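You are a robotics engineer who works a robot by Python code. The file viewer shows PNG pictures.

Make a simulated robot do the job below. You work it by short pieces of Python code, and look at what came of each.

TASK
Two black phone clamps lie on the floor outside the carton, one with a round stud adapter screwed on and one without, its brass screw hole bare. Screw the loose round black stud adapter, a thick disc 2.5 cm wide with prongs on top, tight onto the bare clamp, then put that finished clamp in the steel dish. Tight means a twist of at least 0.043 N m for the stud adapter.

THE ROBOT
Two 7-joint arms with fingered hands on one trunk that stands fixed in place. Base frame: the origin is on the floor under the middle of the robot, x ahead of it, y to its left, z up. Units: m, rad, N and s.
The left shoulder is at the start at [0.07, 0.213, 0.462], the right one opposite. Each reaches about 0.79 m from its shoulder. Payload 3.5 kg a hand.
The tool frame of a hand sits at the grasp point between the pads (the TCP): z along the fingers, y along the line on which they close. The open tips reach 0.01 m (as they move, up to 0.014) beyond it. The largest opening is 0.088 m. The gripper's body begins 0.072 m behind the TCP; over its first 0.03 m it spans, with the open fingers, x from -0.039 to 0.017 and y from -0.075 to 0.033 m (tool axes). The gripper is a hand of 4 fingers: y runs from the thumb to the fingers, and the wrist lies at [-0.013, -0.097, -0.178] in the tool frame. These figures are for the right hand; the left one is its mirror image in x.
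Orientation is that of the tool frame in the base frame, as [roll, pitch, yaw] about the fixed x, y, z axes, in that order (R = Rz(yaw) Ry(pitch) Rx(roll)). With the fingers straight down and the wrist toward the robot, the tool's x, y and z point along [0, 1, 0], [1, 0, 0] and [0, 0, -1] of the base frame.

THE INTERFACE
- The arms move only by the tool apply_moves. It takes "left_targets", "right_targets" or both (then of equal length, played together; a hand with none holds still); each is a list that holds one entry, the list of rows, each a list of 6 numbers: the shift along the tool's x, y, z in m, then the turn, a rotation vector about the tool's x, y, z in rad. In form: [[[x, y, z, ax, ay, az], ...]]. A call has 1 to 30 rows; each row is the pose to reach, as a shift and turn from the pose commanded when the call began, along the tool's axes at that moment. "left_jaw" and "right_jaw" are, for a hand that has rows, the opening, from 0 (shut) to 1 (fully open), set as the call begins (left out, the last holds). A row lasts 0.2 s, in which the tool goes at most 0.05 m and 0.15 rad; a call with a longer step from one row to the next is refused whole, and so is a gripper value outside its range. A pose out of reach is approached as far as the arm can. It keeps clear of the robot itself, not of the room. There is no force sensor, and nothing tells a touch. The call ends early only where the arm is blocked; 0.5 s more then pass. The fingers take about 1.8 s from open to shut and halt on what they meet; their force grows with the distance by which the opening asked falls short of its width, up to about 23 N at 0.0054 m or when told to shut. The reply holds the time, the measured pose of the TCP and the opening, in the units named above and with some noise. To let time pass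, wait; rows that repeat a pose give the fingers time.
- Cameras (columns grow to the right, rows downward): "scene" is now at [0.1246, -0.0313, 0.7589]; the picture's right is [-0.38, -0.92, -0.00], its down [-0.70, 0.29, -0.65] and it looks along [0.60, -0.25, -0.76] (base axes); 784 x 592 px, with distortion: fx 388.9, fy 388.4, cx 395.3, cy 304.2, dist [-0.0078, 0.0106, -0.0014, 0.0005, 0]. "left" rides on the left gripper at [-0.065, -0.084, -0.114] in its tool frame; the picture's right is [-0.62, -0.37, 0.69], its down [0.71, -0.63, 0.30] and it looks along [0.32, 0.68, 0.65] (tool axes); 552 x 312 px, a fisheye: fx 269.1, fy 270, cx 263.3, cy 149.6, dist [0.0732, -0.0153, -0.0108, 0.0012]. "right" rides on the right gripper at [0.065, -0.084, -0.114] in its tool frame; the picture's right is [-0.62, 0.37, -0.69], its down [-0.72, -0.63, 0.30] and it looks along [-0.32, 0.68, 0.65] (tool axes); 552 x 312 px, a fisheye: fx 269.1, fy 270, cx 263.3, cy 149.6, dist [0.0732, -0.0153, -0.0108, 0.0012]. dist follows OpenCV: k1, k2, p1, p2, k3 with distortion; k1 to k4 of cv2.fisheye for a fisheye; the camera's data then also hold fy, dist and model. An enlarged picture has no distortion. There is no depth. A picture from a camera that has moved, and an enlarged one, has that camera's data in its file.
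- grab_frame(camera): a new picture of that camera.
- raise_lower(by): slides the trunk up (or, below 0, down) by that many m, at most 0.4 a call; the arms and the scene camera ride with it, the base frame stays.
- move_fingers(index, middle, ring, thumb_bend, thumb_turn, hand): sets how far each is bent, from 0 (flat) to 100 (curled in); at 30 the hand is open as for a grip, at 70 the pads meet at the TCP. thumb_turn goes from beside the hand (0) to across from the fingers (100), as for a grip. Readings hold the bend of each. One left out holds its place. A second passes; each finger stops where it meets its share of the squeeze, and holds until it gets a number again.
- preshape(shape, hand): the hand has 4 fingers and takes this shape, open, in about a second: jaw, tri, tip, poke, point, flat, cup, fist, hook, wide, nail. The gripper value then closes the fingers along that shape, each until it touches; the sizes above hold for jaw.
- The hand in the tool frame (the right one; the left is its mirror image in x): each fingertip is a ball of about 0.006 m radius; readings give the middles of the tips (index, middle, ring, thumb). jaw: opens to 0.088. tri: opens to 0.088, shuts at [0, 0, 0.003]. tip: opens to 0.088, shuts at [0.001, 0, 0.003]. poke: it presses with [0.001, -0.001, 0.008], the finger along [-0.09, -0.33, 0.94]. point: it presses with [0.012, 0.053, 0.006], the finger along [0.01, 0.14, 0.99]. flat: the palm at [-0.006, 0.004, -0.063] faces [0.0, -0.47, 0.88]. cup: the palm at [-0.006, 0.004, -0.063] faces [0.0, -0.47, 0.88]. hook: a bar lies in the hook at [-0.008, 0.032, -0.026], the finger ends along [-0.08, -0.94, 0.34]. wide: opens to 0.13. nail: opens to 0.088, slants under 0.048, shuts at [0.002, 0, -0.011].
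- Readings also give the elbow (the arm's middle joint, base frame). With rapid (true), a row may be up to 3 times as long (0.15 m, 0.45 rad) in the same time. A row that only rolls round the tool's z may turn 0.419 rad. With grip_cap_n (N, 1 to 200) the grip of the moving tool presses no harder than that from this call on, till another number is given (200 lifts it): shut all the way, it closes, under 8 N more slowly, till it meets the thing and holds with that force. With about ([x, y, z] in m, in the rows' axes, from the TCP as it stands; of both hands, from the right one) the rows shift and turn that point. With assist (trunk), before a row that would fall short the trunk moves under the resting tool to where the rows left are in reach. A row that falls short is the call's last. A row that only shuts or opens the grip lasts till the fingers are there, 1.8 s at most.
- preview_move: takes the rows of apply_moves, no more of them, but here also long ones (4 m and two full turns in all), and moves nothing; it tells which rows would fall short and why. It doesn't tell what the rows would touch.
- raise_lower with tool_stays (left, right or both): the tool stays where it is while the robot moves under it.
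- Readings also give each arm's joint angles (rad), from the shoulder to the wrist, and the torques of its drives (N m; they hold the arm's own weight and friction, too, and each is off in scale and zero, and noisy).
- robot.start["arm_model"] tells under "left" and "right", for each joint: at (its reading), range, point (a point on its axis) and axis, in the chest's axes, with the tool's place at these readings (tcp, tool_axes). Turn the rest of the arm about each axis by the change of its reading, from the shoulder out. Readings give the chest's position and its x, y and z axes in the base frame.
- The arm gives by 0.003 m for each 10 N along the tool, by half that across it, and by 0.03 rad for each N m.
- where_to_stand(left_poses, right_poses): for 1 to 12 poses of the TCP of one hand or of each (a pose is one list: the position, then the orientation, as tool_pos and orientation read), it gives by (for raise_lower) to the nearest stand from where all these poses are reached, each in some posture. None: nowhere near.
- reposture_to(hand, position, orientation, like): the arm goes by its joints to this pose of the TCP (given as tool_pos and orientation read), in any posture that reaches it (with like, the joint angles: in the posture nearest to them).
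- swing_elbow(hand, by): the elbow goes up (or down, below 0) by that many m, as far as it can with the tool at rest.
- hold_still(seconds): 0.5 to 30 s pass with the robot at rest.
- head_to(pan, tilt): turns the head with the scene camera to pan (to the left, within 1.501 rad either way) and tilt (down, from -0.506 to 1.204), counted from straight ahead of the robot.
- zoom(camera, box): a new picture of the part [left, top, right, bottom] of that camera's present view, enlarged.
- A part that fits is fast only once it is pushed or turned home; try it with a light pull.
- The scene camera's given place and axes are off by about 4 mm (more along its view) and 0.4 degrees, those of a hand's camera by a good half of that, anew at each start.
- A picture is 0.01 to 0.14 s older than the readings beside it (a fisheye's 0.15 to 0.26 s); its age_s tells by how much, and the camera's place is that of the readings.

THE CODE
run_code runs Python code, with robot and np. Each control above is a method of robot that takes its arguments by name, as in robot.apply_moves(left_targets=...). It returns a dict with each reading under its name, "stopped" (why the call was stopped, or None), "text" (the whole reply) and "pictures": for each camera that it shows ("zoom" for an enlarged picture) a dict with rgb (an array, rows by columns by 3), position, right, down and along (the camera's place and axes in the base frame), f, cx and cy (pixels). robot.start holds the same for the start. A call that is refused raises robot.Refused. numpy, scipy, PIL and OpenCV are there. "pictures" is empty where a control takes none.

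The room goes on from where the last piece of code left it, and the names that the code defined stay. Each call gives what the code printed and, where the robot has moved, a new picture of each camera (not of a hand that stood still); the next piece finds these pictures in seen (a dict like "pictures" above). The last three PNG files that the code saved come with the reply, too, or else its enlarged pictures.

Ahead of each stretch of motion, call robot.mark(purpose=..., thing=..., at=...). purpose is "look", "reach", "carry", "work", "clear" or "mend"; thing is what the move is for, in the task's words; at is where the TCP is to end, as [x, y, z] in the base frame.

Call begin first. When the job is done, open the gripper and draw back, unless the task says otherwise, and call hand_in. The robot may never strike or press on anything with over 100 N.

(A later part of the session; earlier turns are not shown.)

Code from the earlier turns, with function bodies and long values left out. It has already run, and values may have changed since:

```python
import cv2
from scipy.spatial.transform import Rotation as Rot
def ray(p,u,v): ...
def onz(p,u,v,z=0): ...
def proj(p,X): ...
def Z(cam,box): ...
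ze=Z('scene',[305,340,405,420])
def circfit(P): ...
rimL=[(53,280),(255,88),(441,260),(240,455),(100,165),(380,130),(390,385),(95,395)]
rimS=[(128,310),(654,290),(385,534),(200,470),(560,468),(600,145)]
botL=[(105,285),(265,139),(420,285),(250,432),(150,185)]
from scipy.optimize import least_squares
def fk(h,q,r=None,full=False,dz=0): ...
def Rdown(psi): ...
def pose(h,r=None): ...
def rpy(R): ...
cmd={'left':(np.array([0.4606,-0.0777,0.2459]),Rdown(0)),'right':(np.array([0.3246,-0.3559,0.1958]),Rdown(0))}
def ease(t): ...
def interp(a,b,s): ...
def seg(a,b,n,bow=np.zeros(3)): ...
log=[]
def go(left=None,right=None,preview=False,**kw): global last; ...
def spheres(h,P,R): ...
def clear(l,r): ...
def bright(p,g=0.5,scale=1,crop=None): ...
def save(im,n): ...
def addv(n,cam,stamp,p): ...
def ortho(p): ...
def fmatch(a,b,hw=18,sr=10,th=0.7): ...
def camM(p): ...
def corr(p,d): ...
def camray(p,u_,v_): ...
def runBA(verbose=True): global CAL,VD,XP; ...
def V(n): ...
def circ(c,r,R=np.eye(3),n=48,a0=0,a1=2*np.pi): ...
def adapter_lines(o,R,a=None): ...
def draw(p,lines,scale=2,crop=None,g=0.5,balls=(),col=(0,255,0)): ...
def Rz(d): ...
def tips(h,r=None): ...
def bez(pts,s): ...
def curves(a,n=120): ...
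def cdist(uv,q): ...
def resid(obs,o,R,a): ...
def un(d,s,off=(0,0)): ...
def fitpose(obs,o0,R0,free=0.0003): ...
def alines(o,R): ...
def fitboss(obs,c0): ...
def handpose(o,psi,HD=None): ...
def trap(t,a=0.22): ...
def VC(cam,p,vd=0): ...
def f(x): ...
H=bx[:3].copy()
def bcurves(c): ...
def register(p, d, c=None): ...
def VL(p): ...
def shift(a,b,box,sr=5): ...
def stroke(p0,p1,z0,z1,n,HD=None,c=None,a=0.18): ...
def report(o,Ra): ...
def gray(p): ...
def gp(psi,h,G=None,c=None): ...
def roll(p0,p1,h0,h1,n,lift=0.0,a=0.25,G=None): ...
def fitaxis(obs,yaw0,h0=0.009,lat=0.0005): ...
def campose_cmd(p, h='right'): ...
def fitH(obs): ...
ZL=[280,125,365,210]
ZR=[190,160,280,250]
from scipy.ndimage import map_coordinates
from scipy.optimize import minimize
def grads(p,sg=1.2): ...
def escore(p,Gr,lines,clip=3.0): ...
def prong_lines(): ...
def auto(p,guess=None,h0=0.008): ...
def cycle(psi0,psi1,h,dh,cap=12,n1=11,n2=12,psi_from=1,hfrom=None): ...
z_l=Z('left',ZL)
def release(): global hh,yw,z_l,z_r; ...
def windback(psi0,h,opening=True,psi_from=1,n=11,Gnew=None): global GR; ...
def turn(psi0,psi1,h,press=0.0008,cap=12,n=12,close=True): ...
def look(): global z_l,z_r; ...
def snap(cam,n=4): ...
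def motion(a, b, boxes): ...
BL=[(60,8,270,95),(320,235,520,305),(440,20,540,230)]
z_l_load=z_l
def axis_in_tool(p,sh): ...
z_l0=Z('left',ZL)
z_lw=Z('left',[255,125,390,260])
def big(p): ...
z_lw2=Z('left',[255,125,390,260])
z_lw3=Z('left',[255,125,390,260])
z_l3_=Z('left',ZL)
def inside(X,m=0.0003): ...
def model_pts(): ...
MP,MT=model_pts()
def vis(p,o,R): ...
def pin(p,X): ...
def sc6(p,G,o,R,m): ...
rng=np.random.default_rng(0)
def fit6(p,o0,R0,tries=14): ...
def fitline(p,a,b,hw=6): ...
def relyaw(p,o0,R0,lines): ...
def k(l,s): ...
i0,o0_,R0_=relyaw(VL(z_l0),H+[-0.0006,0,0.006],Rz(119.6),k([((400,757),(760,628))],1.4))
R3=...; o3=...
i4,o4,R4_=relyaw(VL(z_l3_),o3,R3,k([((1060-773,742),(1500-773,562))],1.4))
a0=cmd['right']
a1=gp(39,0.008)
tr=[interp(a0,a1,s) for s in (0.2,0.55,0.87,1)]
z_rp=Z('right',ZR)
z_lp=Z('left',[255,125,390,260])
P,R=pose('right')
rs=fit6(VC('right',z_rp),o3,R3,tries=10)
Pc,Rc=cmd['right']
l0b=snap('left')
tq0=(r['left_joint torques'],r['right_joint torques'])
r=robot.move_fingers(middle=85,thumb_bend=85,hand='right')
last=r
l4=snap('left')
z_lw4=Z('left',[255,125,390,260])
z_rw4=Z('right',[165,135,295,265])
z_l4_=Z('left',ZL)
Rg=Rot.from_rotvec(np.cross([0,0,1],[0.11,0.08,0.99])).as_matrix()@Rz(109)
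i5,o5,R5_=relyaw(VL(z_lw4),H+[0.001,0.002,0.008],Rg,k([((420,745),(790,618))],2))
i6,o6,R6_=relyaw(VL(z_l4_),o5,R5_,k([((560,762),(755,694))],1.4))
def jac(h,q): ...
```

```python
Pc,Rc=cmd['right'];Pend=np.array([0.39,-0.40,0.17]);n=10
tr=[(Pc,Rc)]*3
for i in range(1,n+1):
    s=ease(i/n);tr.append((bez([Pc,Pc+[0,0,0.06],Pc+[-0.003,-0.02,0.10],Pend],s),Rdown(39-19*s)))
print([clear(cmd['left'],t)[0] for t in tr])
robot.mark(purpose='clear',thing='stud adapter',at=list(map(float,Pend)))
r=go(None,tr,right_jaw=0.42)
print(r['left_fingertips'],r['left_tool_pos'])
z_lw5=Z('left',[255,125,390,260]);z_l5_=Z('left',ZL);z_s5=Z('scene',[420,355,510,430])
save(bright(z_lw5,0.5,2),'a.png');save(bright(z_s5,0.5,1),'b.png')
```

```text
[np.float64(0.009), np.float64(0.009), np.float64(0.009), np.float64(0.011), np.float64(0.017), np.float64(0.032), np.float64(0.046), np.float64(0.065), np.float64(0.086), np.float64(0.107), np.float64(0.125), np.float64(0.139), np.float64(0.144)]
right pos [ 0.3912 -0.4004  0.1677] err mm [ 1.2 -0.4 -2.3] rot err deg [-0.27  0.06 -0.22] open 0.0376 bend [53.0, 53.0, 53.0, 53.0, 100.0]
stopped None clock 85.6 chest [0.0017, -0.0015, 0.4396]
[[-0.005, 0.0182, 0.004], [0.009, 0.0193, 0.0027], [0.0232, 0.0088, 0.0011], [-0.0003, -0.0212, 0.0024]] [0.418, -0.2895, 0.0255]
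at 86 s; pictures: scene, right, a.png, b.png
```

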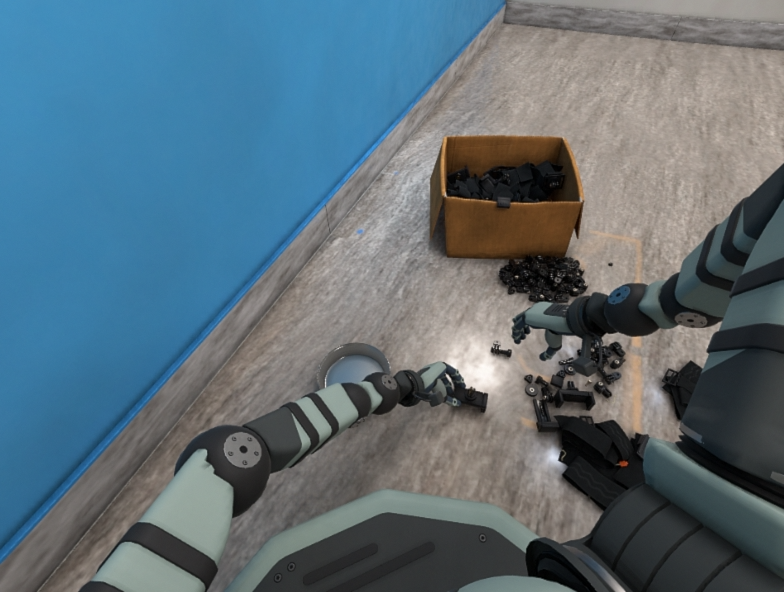

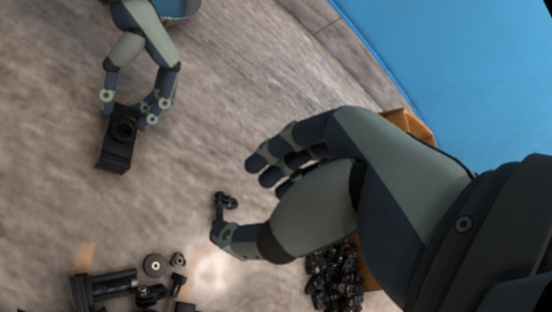

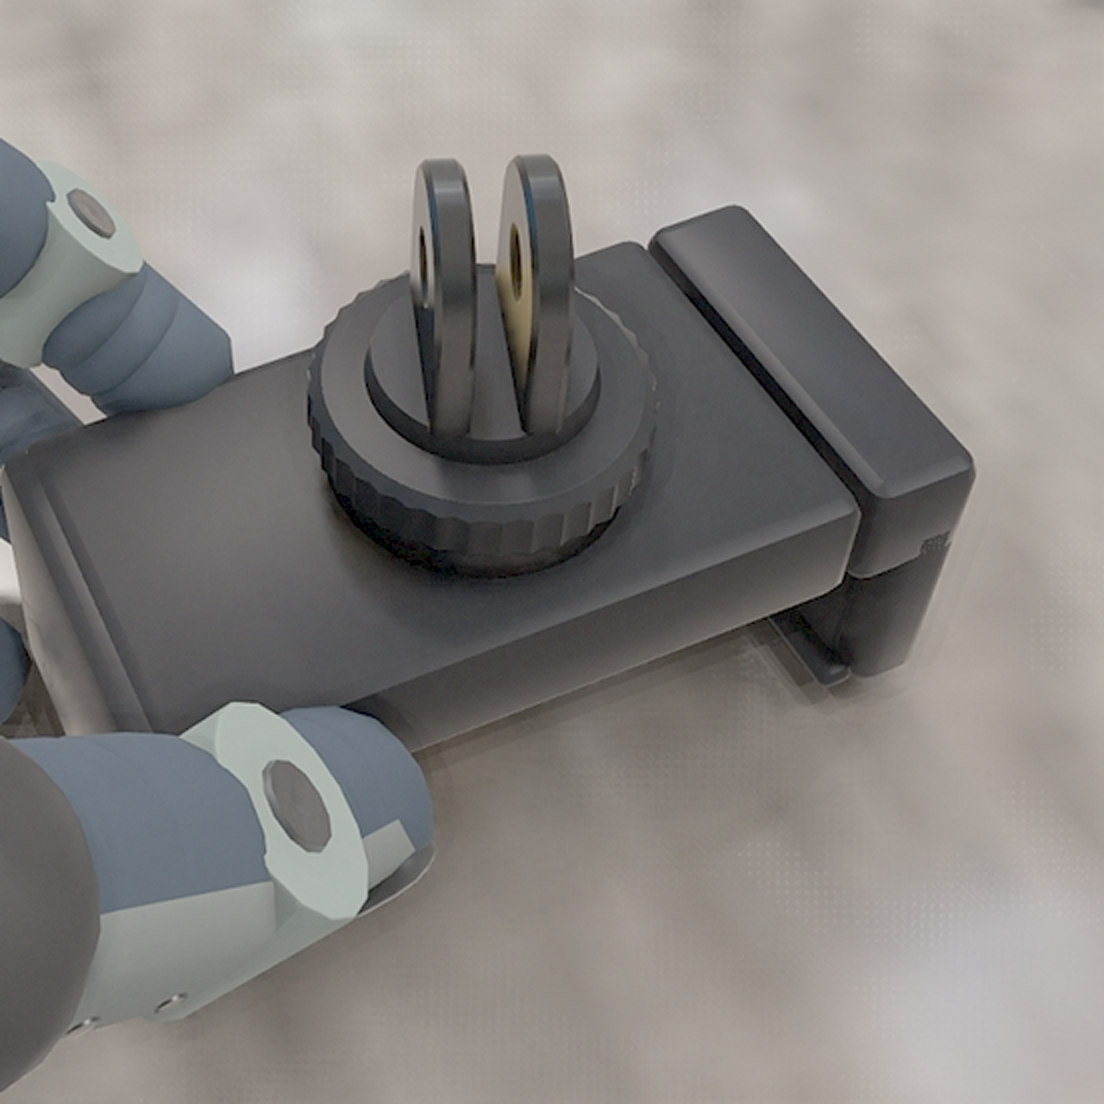

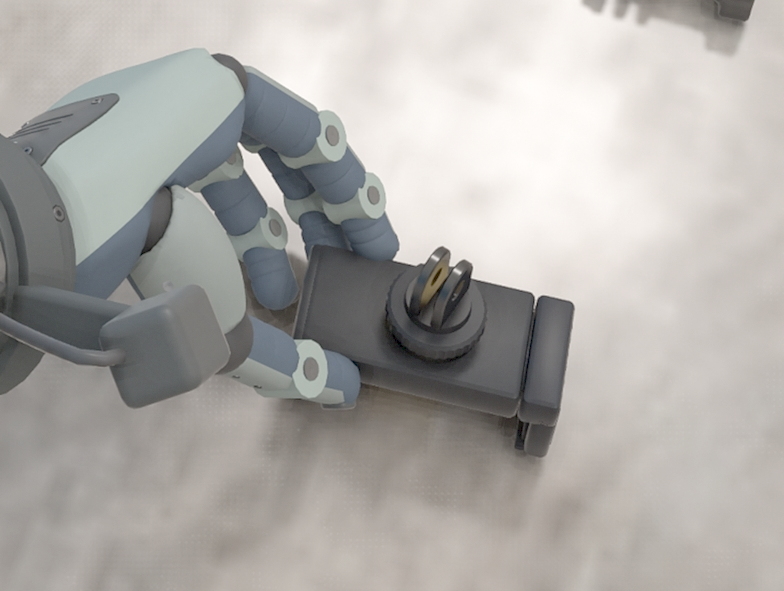

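```python
i7,o7,R7=relyaw(VL(z_lw5),H+[0.001,0,0.0075],Rot.from_rotvec(np.cross([0,0,1],[0.05,0.02,1])).as_matrix()@Rz(121),k([((450,738),(750,626)),((400,682),(820,522))],2))
s0=V('scene0')
wall=np.array([onz(s0,*q,0) for q in [(50,590),(190,425),(300,280),(380,190),(503,28)]]);print(wall)
rim=np.array([onz(V('zf'),*q,0.04) for q in rimL]);print(circfit(rim))
for z in (0.03,0.035,0.04,0.045):
    print(z,circfit(np.array([onz(V('zf'),*q,z) for q in rimL])),circfit(np.array([onz(corr(ze,CAL['scene']+VD[('scene',0)]),*q,z) for q in rimS])))
print('bottom',circfit(np.array([onz(V('zf'),*q,0.002) for q in botL])))
zo=Z('right',[55,235,215,312]);zo2=Z('scene',[515,355,615,435]);zo3=Z('left',[400,40,520,160])
save(bright(zo2,0.5,1),'a.png');save(np.hstack([bright(zo,0.5,1.4),bright(zo3,0.5,1.4)]),'b.png');save(bright(Z('right',[85,95,165,180]),0.5,1.4),'c.png')
```

```text
score 0.793 pos [0.6 0.9 7.6] axis [0.042 0.028 0.999] yaw 120.5 normal vs clamp edge [np.float64(-20.8), np.float64(-20.6)]
  score 0.792 pos [0.6 0.8 7.5] axis [0.04  0.03  0.999] yaw 120.5 normal vs clamp edge [np.float64(-20.8), np.float64(-20.6)]
  score 0.792 pos [0.6 0.8 7.5] axis [0.039 0.03  0.999] yaw 120.5 normal vs clamp edge [np.float64(-20.8), np.float64(-20.6)]
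[[ 0.3822  0.4503  0.    ]
 [ 0.5835  0.2318 -0.    ]
 [ 0.9039 -0.0723  0.    ]
 [ 1.2239 -0.428   0.    ]
 [ 2.6618 -1.8411  0.    ]]
(array([ 0.5341, -0.1092]), np.float64(0.07438127939754342))
0.03 (array([ 0.5389, -0.1082]), np.float64(0.0767237550303789)) (array([ 0.5397, -0.1104]), np.float64(0.07578688953323202))
0.035 (array([ 0.5365, -0.1087]), np.float64(0.07555251721396317)) (array([ 0.5369, -0.1099]), np.float64(0.07526814989600525))
0.04 (array([ 0.5341, -0.1092]), np.float64(0.07438127939754342)) (array([ 0.534 , -0.1094]), np.float64(0.07474941025877996))
0.045 (array([ 0.5317, -0.1097]), np.float64(0.07321004158112884)) (array([ 0.5311, -0.1088]), np.float64(0.07423067062155772))
bottom (array([ 0.5391, -0.1082]), np.float64(0.06515644756873225))
at 86 s; pictures: a.png, b.png, c.png
```

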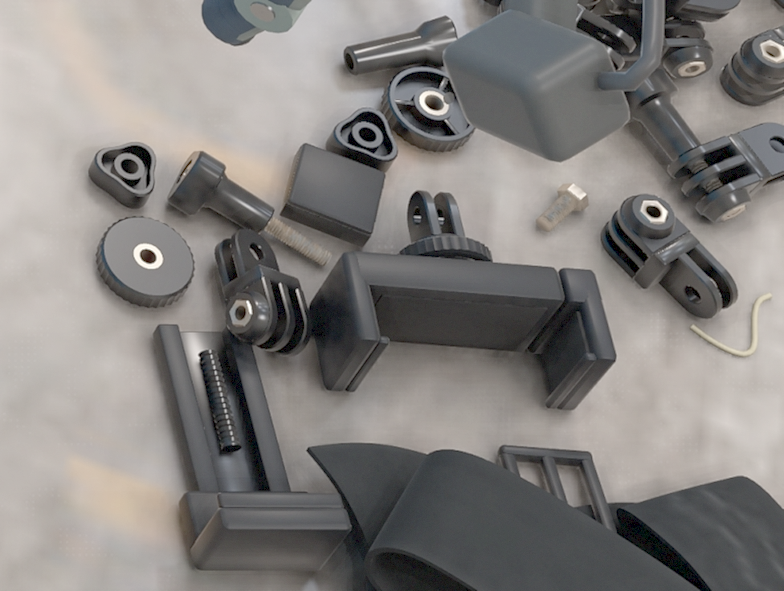

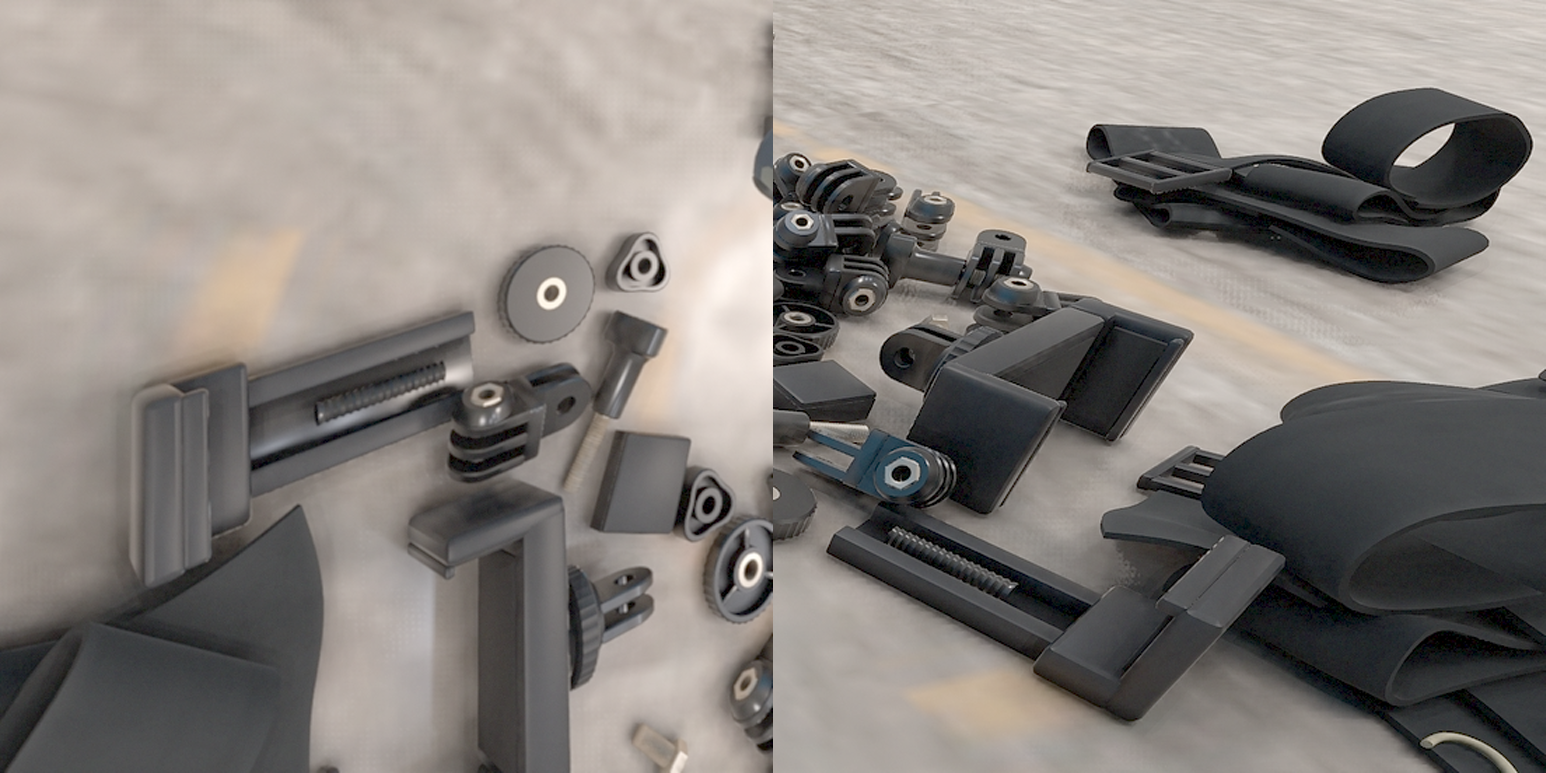

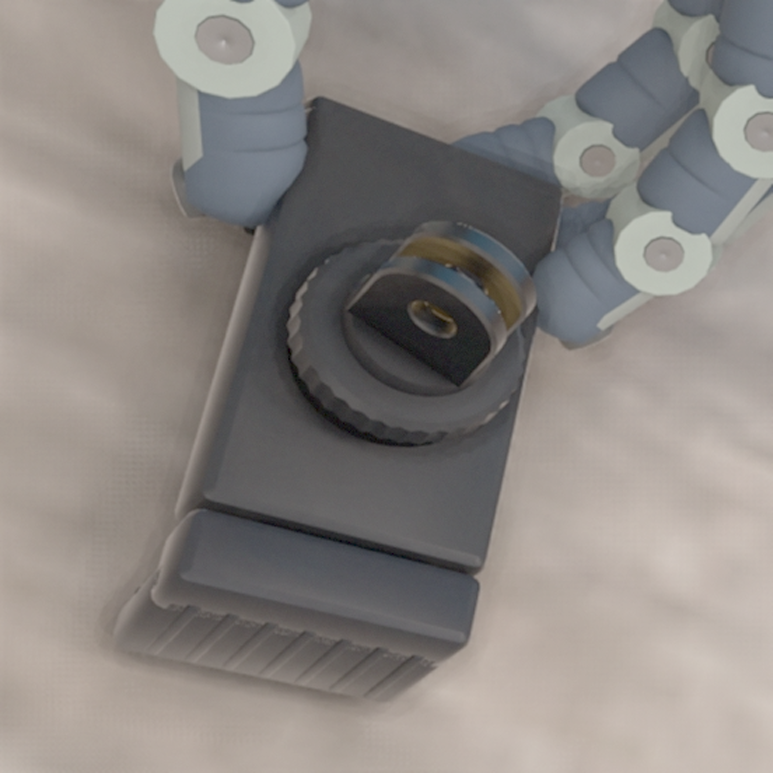

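```python
p5=VL(z_lw5);Rcl=R7@Rz(-90+20.7);ocl=o7.copy()   # clamp frame: x=u, y=-w, origin disc top
def backp(q,axis,val):
    o_,d_=ray(p5,*q);o_=Rcl.T@(o_-ocl);d_=Rcl.T@d_;return o_+d_*(val-o_[axis])/d_[axis]
ZT=-0.0057-0.0036
E=[((240,373),(305,351),2,ZT),((30,451),(95,424),2,ZT),((585,255),(622,243),2,ZT),((400,682),(820,522),2,ZT-0.0005),((450,738),(825,593),1,0.0152),((660,268),(845,490),2,ZT-0.0005),((752,220),(962,448),2,ZT),((666,228),(728,207),2,ZT),((968,495),(910,650),1,0.0152),((8,500),(30,640),1,-0.0145),((770,628),(820,678),2,-0.035),((865,577),(915,557),1,0.0152)]
CP=[];CT=[];im=bright(p5,0.5,1.4).copy()
for a,b,ax_,val in E:
    a,b=fitline(p5,np.array(a)/2,np.array(b)/2,hw=3);A3,B3=backp(a,ax_,val),backp(b,ax_,val);n=max(6,int(np.linalg.norm(a-b)/3))
    CP.append(np.linspace(A3,B3,n));CT.append(np.tile((B3-A3)/np.linalg.norm(B3-A3),(n,1)));cv2.line(im,tuple((a*1.4).astype(int).tolist()),tuple((b*1.4).astype(int).tolist()),(255,0,0),1)
    print((A3*1000).round(1),(B3*1000).round(1))
CP=np.vstack(CP);CT=np.vstack(CT)
def scP(p,G,X,T):
    uv=pin(p,X);t=pin(p,X+1e-4*T)-uv;t/=np.linalg.norm(t,axis=1,keepdims=True)+1e-9
    a=map_coordinates(G[0],uv[:,::-1].T,order=1);b=map_coordinates(G[1],uv[:,::-1].T,order=1)
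    return np.tanh(np.abs(a*t[:,1]-b*t[:,0])/2.0).sum()
def joint(p,o0,Rad0,tries=10):
    R0=Rad0@Rz(-90+21.5);Gs=[(grads(p,3.0),0.5),(grads(p,1.6),0.25),(grads(p,0.9),0.1)];out=[]
    def ps(x):
        R=Rot.from_rotvec(x[3:6]*0.04).as_matrix()@R0;return o0+x[:3]*1e-3,R,R@Rz(90-21.5+x[6]*3)
    for kx in range(tries):
        x=rng.normal(size=7)*(0.5 if kx else 0)
        for G,st in Gs:
            o,R,Ra=ps(x);m=vis(p,o,Ra)
            def f(x):
                o,R,Ra=ps(x);return -(scP(p,G,o+CP@R.T,CT@R.T)+scP(p,G,o+MP[m]@Ra.T,MT[m]@Ra.T))/1000
            s=minimize(f,x,method='Nelder-Mead',options=dict(initial_simplex=np.vstack([x,x+st*np.eye(7)]),xatol=0.004,fatol=1e-5,maxfev=1000));x=s.x
        out.append((-s.fun,x))
    out.sort(key=lambda t:-t[0]);o,R,Ra=ps(out[0][1])
    print('  rel',[(round(-21.5+3*x[6],1),round(s_,3)) for s_,x in out[:4]],'clamp yaw',round(np.degrees(np.arctan2(R[1,0],R[0,0])),1),'axis',R[:,2].round(3),'pos',((o-H)*1000).round(1))
    im=bright(p,0.5,1.4).copy()
    for q in pin(p,np.vstack([o+CP@R.T,o+MP[vis(p,o,Ra)]@Ra.T])): cv2.circle(im,tuple(((q+0.5)*1.4).astype(int).tolist()),1,(0,255,0),-1)
    return im
def T_(a): return Rot.from_rotvec(np.cross([0,0,1],a)).as_matrix()
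ims={}
for n,p,o_,R_ in [('before',z_l0,o0_,R0_),('squeeze1',z_lw,H+[-0.0005,0.0022,0.0066],T_([0.05,0.07,1])@Rz(115)),('twist',z_lw2,H+[0.004,0.001,0.010],T_([0.15,0.1,1])@Rz(120)),('after',z_lw3,o3,R3),('before2',z_lp,o3,R3),('squeeze2',z_lw4,o5,R5_),('now',z_lw5,o7,R7)]:
    print(n);ims[n]=joint(VL(p),o_,R_)
save(np.hstack([im,ims['squeeze1']]),'a.png');save(np.hstack([ims['twist'],ims['squeeze2']]),'b.png')
```

```text
[ 13.1 -15.1  -9.3] [  7.3 -15.1  -9.3]
[ 31.3 -14.8  -9.3] [ 25.7 -15.1  -9.3]
[-18.3 -15.   -9.3] [-21.7 -15.   -9.3]
[14.  15.4 -9.8] [-20.   15.5  -9.8]
[  9.5  15.2 -20.6] [-22.7  15.2 -20.6]
[-23.3 -11.4  -9.8] [-23.5  13.6  -9.8]
[-33.  -12.7  -9.3] [-33.2  14.   -9.3]
[-25.9 -15.   -9.3] [-31.9 -15.   -9.3]
[-33.9  15.2 -14.1] [-33.8  15.2 -35.4]
[ 33.7 -14.5 -14.7] [ 34.7 -14.5 -34.5]
[-25.    8.9 -35. ] [-25.2  14.9 -35. ]
[-26.3  15.2 -20.7] [-30.8  15.2 -20.5]
before
  rel [(np.float64(-21.7), np.float64(0.457)), (np.float64(-21.8), np.float64(0.456)), (np.float64(-21.0), np.float64(0.455)), (np.float64(-21.0), np.float64(0.455))] clamp yaw 51.0 axis [-0.006  0.007  1.   ] pos [-0.9  0.5  6.4]
squeeze1
  rel [(np.float64(-24.5), np.float64(0.573)), (np.float64(-24.5), np.float64(0.571)), (np.float64(-24.5), np.float64(0.571)), (np.float64(-22.3), np.float64(0.554))] clamp yaw 48.2 axis [0.049 0.063 0.997] pos [-0.4  2.4  7. ]
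twist
  rel [(np.float64(-21.3), np.float64(0.523)), (np.float64(-20.6), np.float64(0.52)), (np.float64(-21.7), np.float64(0.519)), (np.float64(-21.7), np.float64(0.519))] clamp yaw 52.0 axis [0.127 0.2   0.971] pos [ 2.7  4.1 12.5]
after
  rel [(np.float64(-21.4), np.float64(0.615)), (np.float64(-21.4), np.float64(0.615)), (np.float64(-21.4), np.float64(0.615)), (np.float64(-21.5), np.float64(0.615))] clamp yaw 55.0 axis [0.068 0.011 0.998] pos [ 1.4 -0.3  8.5]
before2
  rel [(np.float64(-20.7), np.float64(0.641)), (np.float64(-20.8), np.float64(0.641)), (np.float64(-20.8), np.float64(0.641)), (np.float64(-20.7), np.float64(0.641))] clamp yaw 50.2 axis [0.03  0.052 0.998] pos [-0.2  1.5  8. ]
squeeze2
  rel [(np.float64(-21.0), np.float64(0.533)), (np.float64(-20.6), np.float64(0.528)), (np.float64(-20.3), np.float64(0.527)), (np.float64(-20.2), np.float64(0.527))] clamp yaw 46.8 axis [0.098 0.137 0.986] pos [1.5 4.  9.3]
now
  rel [(np.float64(-20.7), np.float64(0.7)), (np.float64(-21.7), np.float64(0.695)), (np.float64(-21.7), np.float64(0.695)), (np.float64(-21.7), np.float64(0.695))] clamp yaw 51.2 axis [0.043 0.029 0.999] pos [0.6 0.8 7.5]
at 86 s; pictures: a.png, b.png
```

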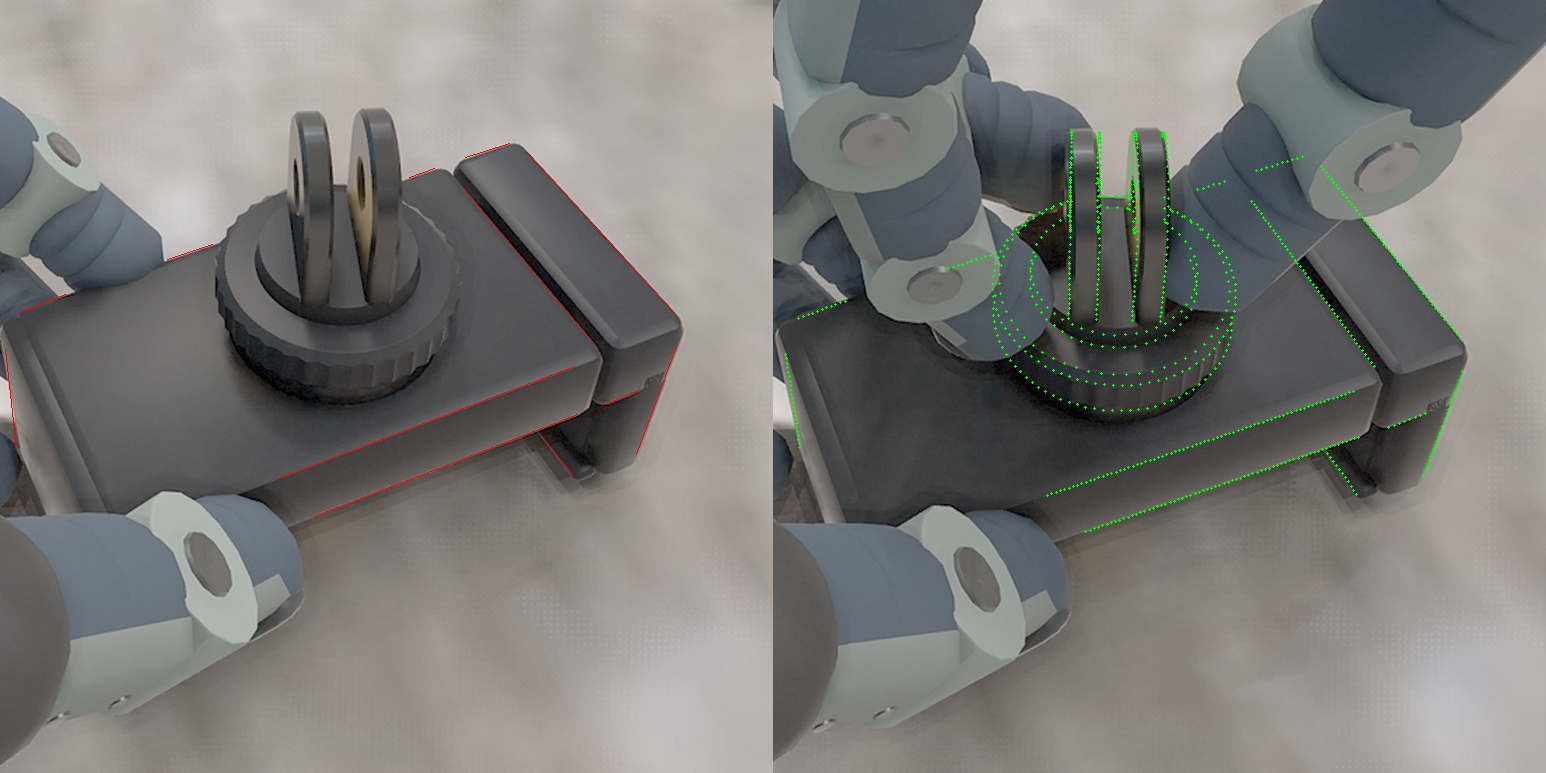

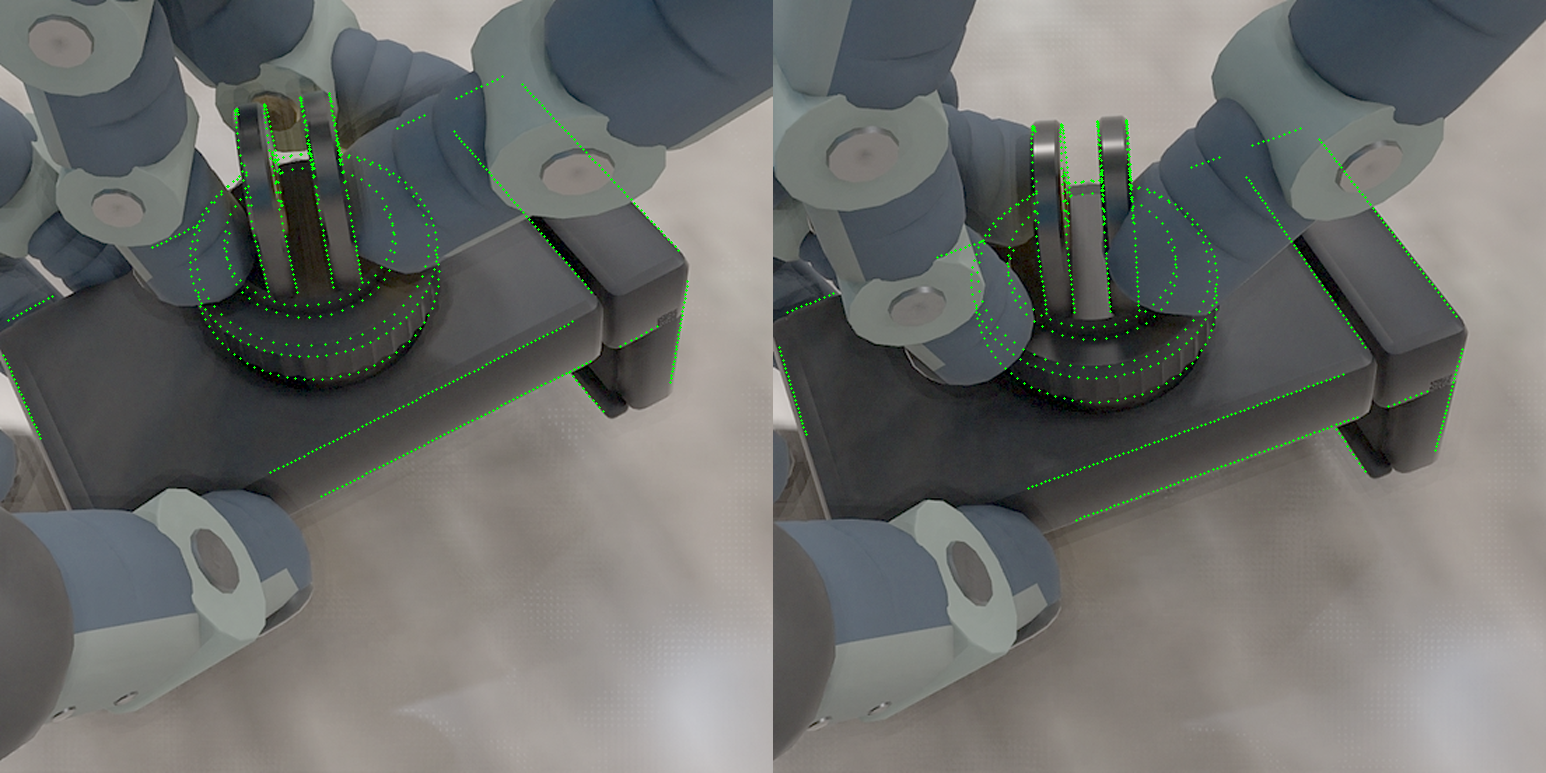

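```python
def joint2(p,o0,Rad0,tries=8):
    # pose of clamp and disc only (no prongs' yaw), then unwrap the knurl in the clamp's frame
    R0=Rad0@Rz(-90+21.5);Gs=[(grads(p,3.0),0.5),(grads(p,1.6),0.25),(grads(p,0.9),0.1)];out=[]
    def ps(x):
        R=Rot.from_rotvec(x[3:6]*0.04).as_matrix()@R0;return o0+x[:3]*1e-3,R,R@Rz(90-21.5+x[6]*3)
    for kx in range(tries):
        x=rng.normal(size=7)*(0.4 if kx else 0)
        for G,st in Gs:
            o,R,Ra=ps(x);m=vis(p,o,Ra)
            def f(x):
                o,R,Ra=ps(x);return -(scP(p,G,o+CP@R.T,CT@R.T)+scP(p,G,o+MP[m]@Ra.T,MT[m]@Ra.T))/1000
            s=minimize(f,x,method='Nelder-Mead',options=dict(initial_simplex=np.vstack([x,x+st*np.eye(7)]),xatol=0.004,fatol=1e-5,maxfev=1000));x=s.x
        out.append((-s.fun,x))
    out.sort(key=lambda t:-t[0]);return ps(out[0][1]),-21.5+3*out[0][1][6]
strips=[]
L_=[('stall',z_l_load,H+[0.001,-0.001,0.0062],Rz(118)),('before',z_l0,o0_,R0_),('squeeze1',z_l,H+[-0.0005,0.0022,0.0066],T_([0.05,0.07,1])@Rz(115)),('squeeze1w',z_lw,H+[-0.0005,0.0022,0.0066],T_([0.05,0.07,1])@Rz(115)),('after',z_l3_,o3,R3),('squeeze2',z_l4_,o5,R5_),('squeeze2w',z_lw4,o5,R5_),('now',z_l5_,o7,R7),('noww',z_lw5,o7,R7)]
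for n,p,o_,R_ in L_:
    p=VL(p);(o,R,Ra),rel=joint2(p,o_,R_)
    th=np.radians(np.arange(5,115,0.1));zz=np.linspace(0.001,-0.007,90)
    X=np.stack([0.0124*np.cos(th)[None]+0*zz[:,None],0.0124*np.sin(th)[None]+0*zz[:,None],zz[:,None]+0*th[None]],-1).reshape(-1,3)
    uv=pin(p,o+X@R.T).astype(np.float32).reshape(len(zz),len(th),2)
    st=cv2.remap(p['rgb'],uv[...,0],uv[...,1],cv2.INTER_CUBIC).astype(np.float32).mean(2)
    st=np.clip((st/np.percentile(st,92))**0.6*220,0,255).astype(np.uint8);st=cv2.cvtColor(st,cv2.COLOR_GRAY2RGB)
    cv2.putText(st,n+' %.1f'%rel,(5,15),0,0.5,(255,255,0),1)
    for xx in range(50,1100,100): st[-8:,xx]=(255,0,0)
    strips.append(st);print(n,round(rel,1))
save(np.vstack(strips),'a.png')
```

```text
stall -21.9
before -21.7
squeeze1 -23.2
squeeze1w -24.5
after -21.8
squeeze2 -21.5
squeeze2w -21.1
now -21.9
noww -21.7
at 86 s; pictures: a.png
```

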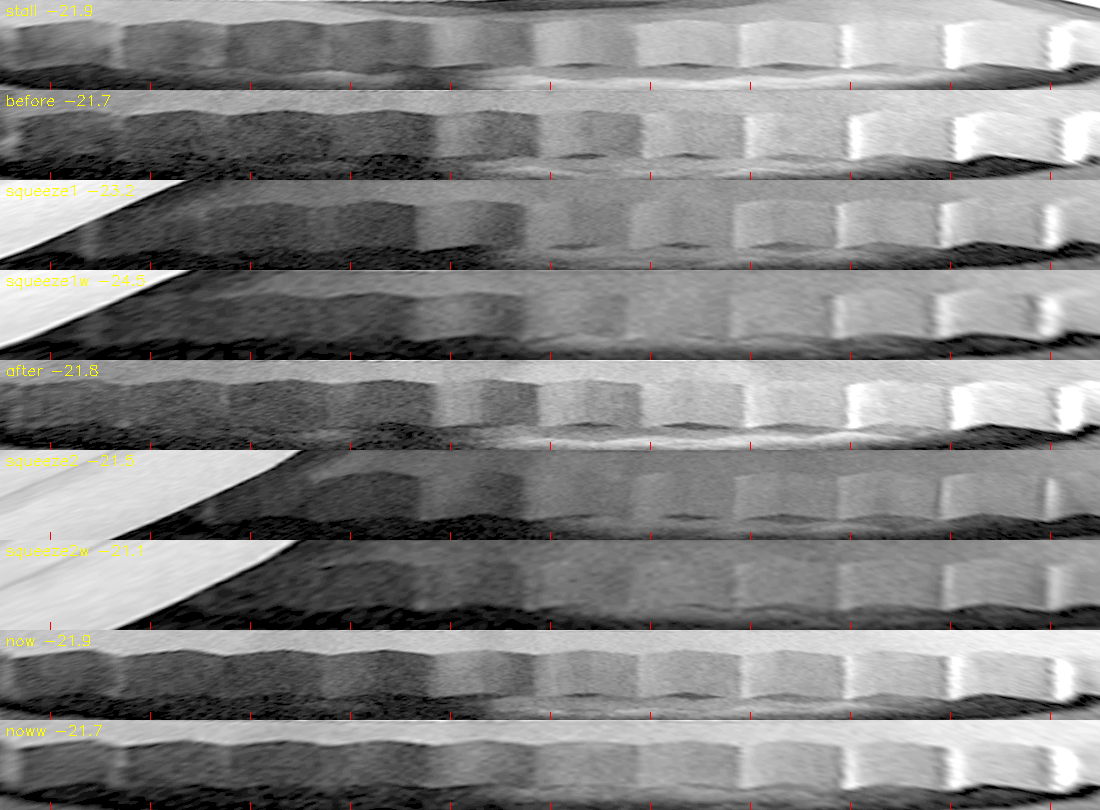

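```python
D=np.array([0.5355,-0.109,0]);u=Rz(51.2)@[1,0,0];w=Rz(51.2)@[0,-1,0]
Pl,Rl=cmd['left']
CL=(Rl.T@(ocl-Pl),Rl.T@Rcl)     # clamp frame in the left tool frame
# level the clamp, free end 2.5 degrees down
Rgoal=Rot.from_rotvec(-np.radians(2.5)*w*(-1)).as_matrix()@Rz(51.2)
print('free end dz',(Rgoal@[-1,0,0])[2])
if (Rgoal@[-1,0,0])[2]>0: Rgoal=Rot.from_rotvec(-np.radians(2.5)*w).as_matrix()@Rz(51.2)
RLg=Rgoal@CL[1].T;og=D-0.018*u-0.006*w+[0,0,0.0362+0.003]
PLg=og-RLg@CL[0];print(PLg,np.degrees(np.arccos(-RLg[2,2])),(PLg-D)@u,(PLg-D)@w)
def rimclear(P,R):
    c,rr=spheres('left',P,R);d=np.hypot(np.linalg.norm(c[:,:2]-D[:2],axis=1)-0.075,np.maximum(c[:,2]-0.04,0))-rr;return d.min().round(4),d.argmin()
print(rimclear(PLg,RLg))
n=13;hov=PLg+[0,0,0.045];tr=[]
for i in range(1,n+1):
    s=ease(i/n);tr.append((bez([Pl,Pl+[0,0,0.075],Pl+[0.02,0.03,0.085],hov+[0,0,0.03],hov],s),interp((Pl,Rl),(hov,RLg),s)[1]))
print([rimclear(*t)[0] for t in tr],[ (round(np.linalg.norm(t[0][:2]-D[:2]),3),round(t[0][2],3)) for t in tr])
r=go(tr+[(PLg,RLg)],None,preview=True)
if 'every row is in reach' in r['text']:
    robot.mark(purpose='carry',thing='finished clamp',at=list(map(float,hov)))
    r=go(tr,None);print(r['left_fingertips'])
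    z_lw6=Z('left',[255,125,390,260]);save(bright(z_lw6,0.5,1.4),'a.png');save(bright(Z('scene',[300,320,420,420]),0.6),'b.png')
```

```text
free end dz -0.043619387365336
[ 0.5367 -0.0996  0.0287] 39.79323544203145 0.008082380970466638 -0.004927271523909966
(np.float64(0.0066), np.int64(6))
[np.float64(0.0511), np.float64(0.0606), np.float64(0.0706), np.float64(0.0771), np.float64(0.0797), np.float64(0.0661), np.float64(0.0415), np.float64(0.0393), np.float64(0.056), np.float64(0.0534), np.float64(0.0438), np.float64(0.0386), np.float64(0.0371)] [(np.float64(0.215), np.float64(0.03)), (np.float64(0.214), np.float64(0.041)), (np.float64(0.211), np.float64(0.057)), (np.float64(0.201), np.float64(0.074)), (np.float64(0.182), np.float64(0.087)), (np.float64(0.151), np.float64(0.096)), (np.float64(0.111), np.float64(0.1)), (np.float64(0.068), np.float64(0.098)), (np.float64(0.031), np.float64(0.093)), (np.float64(0.008), np.float64(0.087)), (np.float64(0.006), np.float64(0.08)), (np.float64(0.009), np.float64(0.075)), (np.float64(0.009), np.float64(0.074))]
every row is in reach
left fingertips at the last pose, as now bent (base frame): [[0.546, -0.116, 0.029], [0.554, -0.107, 0.021], [0.554, -0.091, 0.014], [0.519, -0.089, 0.027]]
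left pos [ 0.5376 -0.0978  0.0742] err mm [0.9 1.8 0.5] rot err deg [-0.35  0.38  0.  ] open 0.0223 bend [58.0, 59.0, 69.0, 57.0, 100.0]
stopped None clock 88.5 chest [0.0019, -0.0012, 0.4396]
[[-0.005, 0.0182, 0.004], [0.0094, 0.0178, 0.0029], [0.0232, 0.0088, 0.0011], [-0.0008, -0.0198, 0.0033]]
at 89 s; pictures: scene, left, a.png, b.png
```

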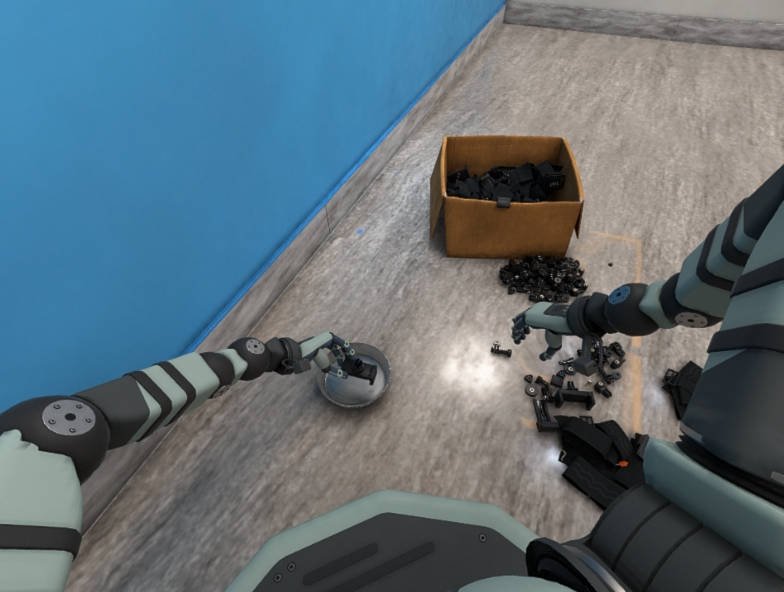

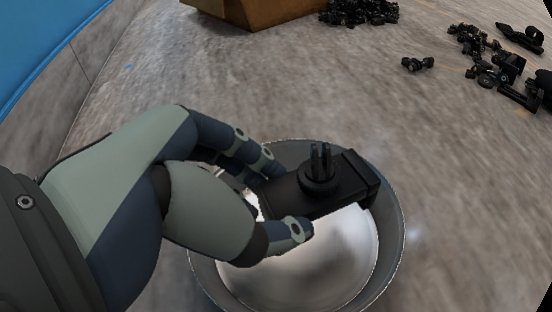

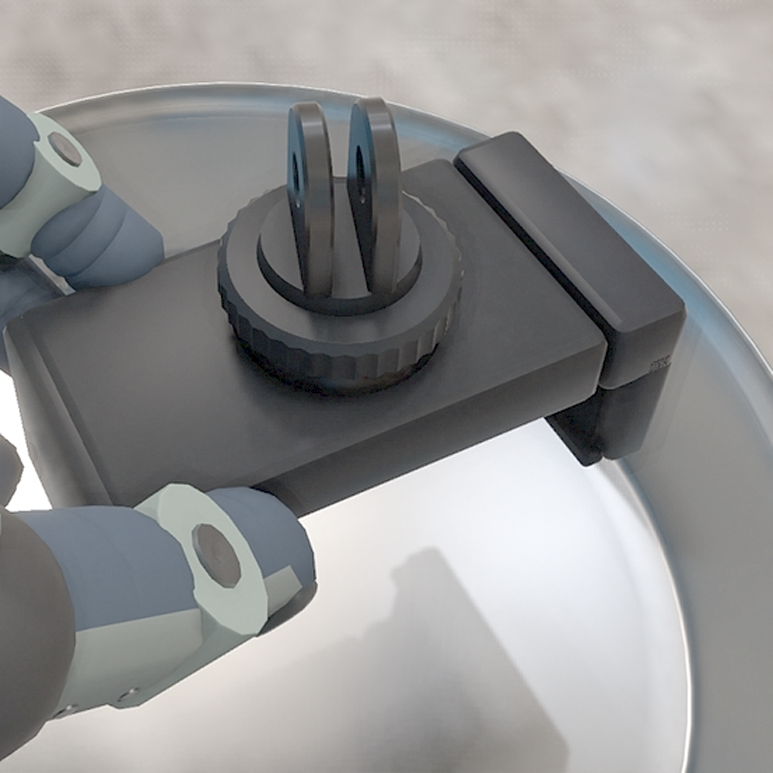

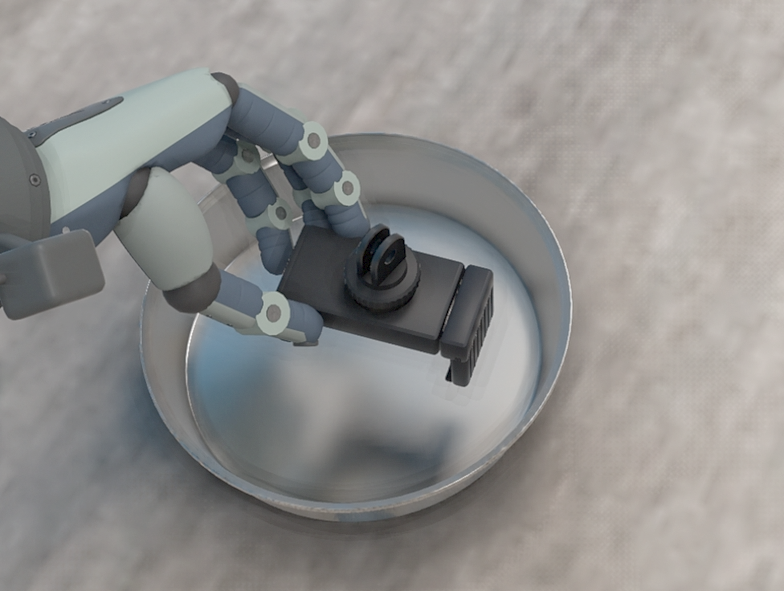

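```python
pl6=VC('left',robot.grab_frame(camera='left')['pictures']['left']);zs6=VC('scene',Z('scene',[300,320,420,420]));zl6=VC('left',z_lw6)
rimpts=[(zs6,[(140,345),(572,300),(360,133),(350,506),(200,463),(520,425),(500,180)]),(zl6,[np.array(q)/1.4 for q in [(40,110),(240,83),(430,115),(620,215),(760,355)]]),(pl6,[(405,240),(380,295),(188,255),(215,305)])]
botpts=[(zs6,[(187,370),(543,345),(410,208),(235,473),(500,250)]),(zl6,[np.array(q)/1.4 for q in [(622,470),(665,560),(688,680),(688,760)]])]
def fitc(obs,x0):
    s=least_squares(lambda x:np.concatenate([cdist(proj(p,circ(x[:3],x[3],n=200)),np.array(q,float))/p['f']*np.linalg.norm(p['position']-x[:3])*1000 for p,pts in obs for q in pts]),x0,x_scale=0.001);print(s.x,np.sqrt(np.mean(s.fun**2)));return s.x
a=fitc(rimpts,[0.535,-0.109,0.04,0.075]);b=fitc(botpts+[(V('zf'),botL)],[0.535,-0.109,0.003,0.065])
P,R=pose('left');im=joint(zl6,P+R@CL[0],R@CL[1]@Rz(90-21.5),tries=5);print(H)
```

```text
[ 0.5344 -0.1086  0.042   0.0742] 0.6942760167459592
[ 0.5347 -0.1098  0.0117  0.0632] 0.6357125816319055
  rel [(np.float64(-20.2), np.float64(0.686)), (np.float64(-20.2), np.float64(0.686)), (np.float64(-20.2), np.float64(0.686)), (np.float64(-21.0), np.float64(0.675))] clamp yaw 52.2 axis [-0.009 -0.015  1.   ] pos [117.8 191.8  53.7]
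[ 0.4024 -0.3094  0.0306]
at 89 s; pictures: 312_zoom.png
```

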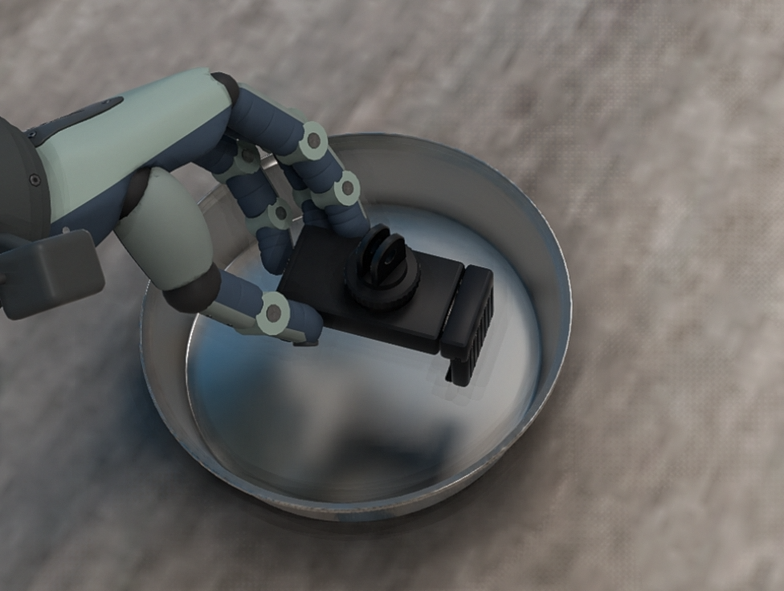

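```python
Pl,Rl=cmd['left'];Pt=Pl+[-0.0005,-0.0005,-0.0395]
print(rimclear(Pt,Rl))
robot.mark(purpose='carry',thing='finished clamp',at=list(map(float,Pt)))
r=go(seg(cmd['left'],(Pt,Rl),6),None);print(r['left_fingertips'],r['left_joint torques'],log[-2]['left_joint torques'])
z_lw7=Z('left',[265,135,410,280]);save(bright(z_lw7,0.7,2),'a.png');save(bright(Z('scene',[310,335,400,410]),0.7),'b.png')
```

```text
(np.float64(0.0113), np.int64(6))
left pos [ 0.5365 -0.1004  0.0373] err mm [ 0.3 -0.3  3.1] rot err deg [-0.53 -0.04 -0.03] open 0.0222 bend [59.0, 59.0, 69.0, 57.0, 100.0]
stopped None clock 90.2 chest [0.0015, -0.0012, 0.4397]
[[-0.005, 0.0182, 0.004], [0.0094, 0.0178, 0.0029], [0.0232, 0.0088, 0.0011], [-0.0005, -0.0204, 0.0031]] [13.26, -1.66, 1.81, -3.42, 0.02, 0.27, -0.27] [16.65, -2.12, 4.02, -3.62, -1.09, 0.12, -0.13]
at 90 s; pictures: scene, left, a.png, b.png
```

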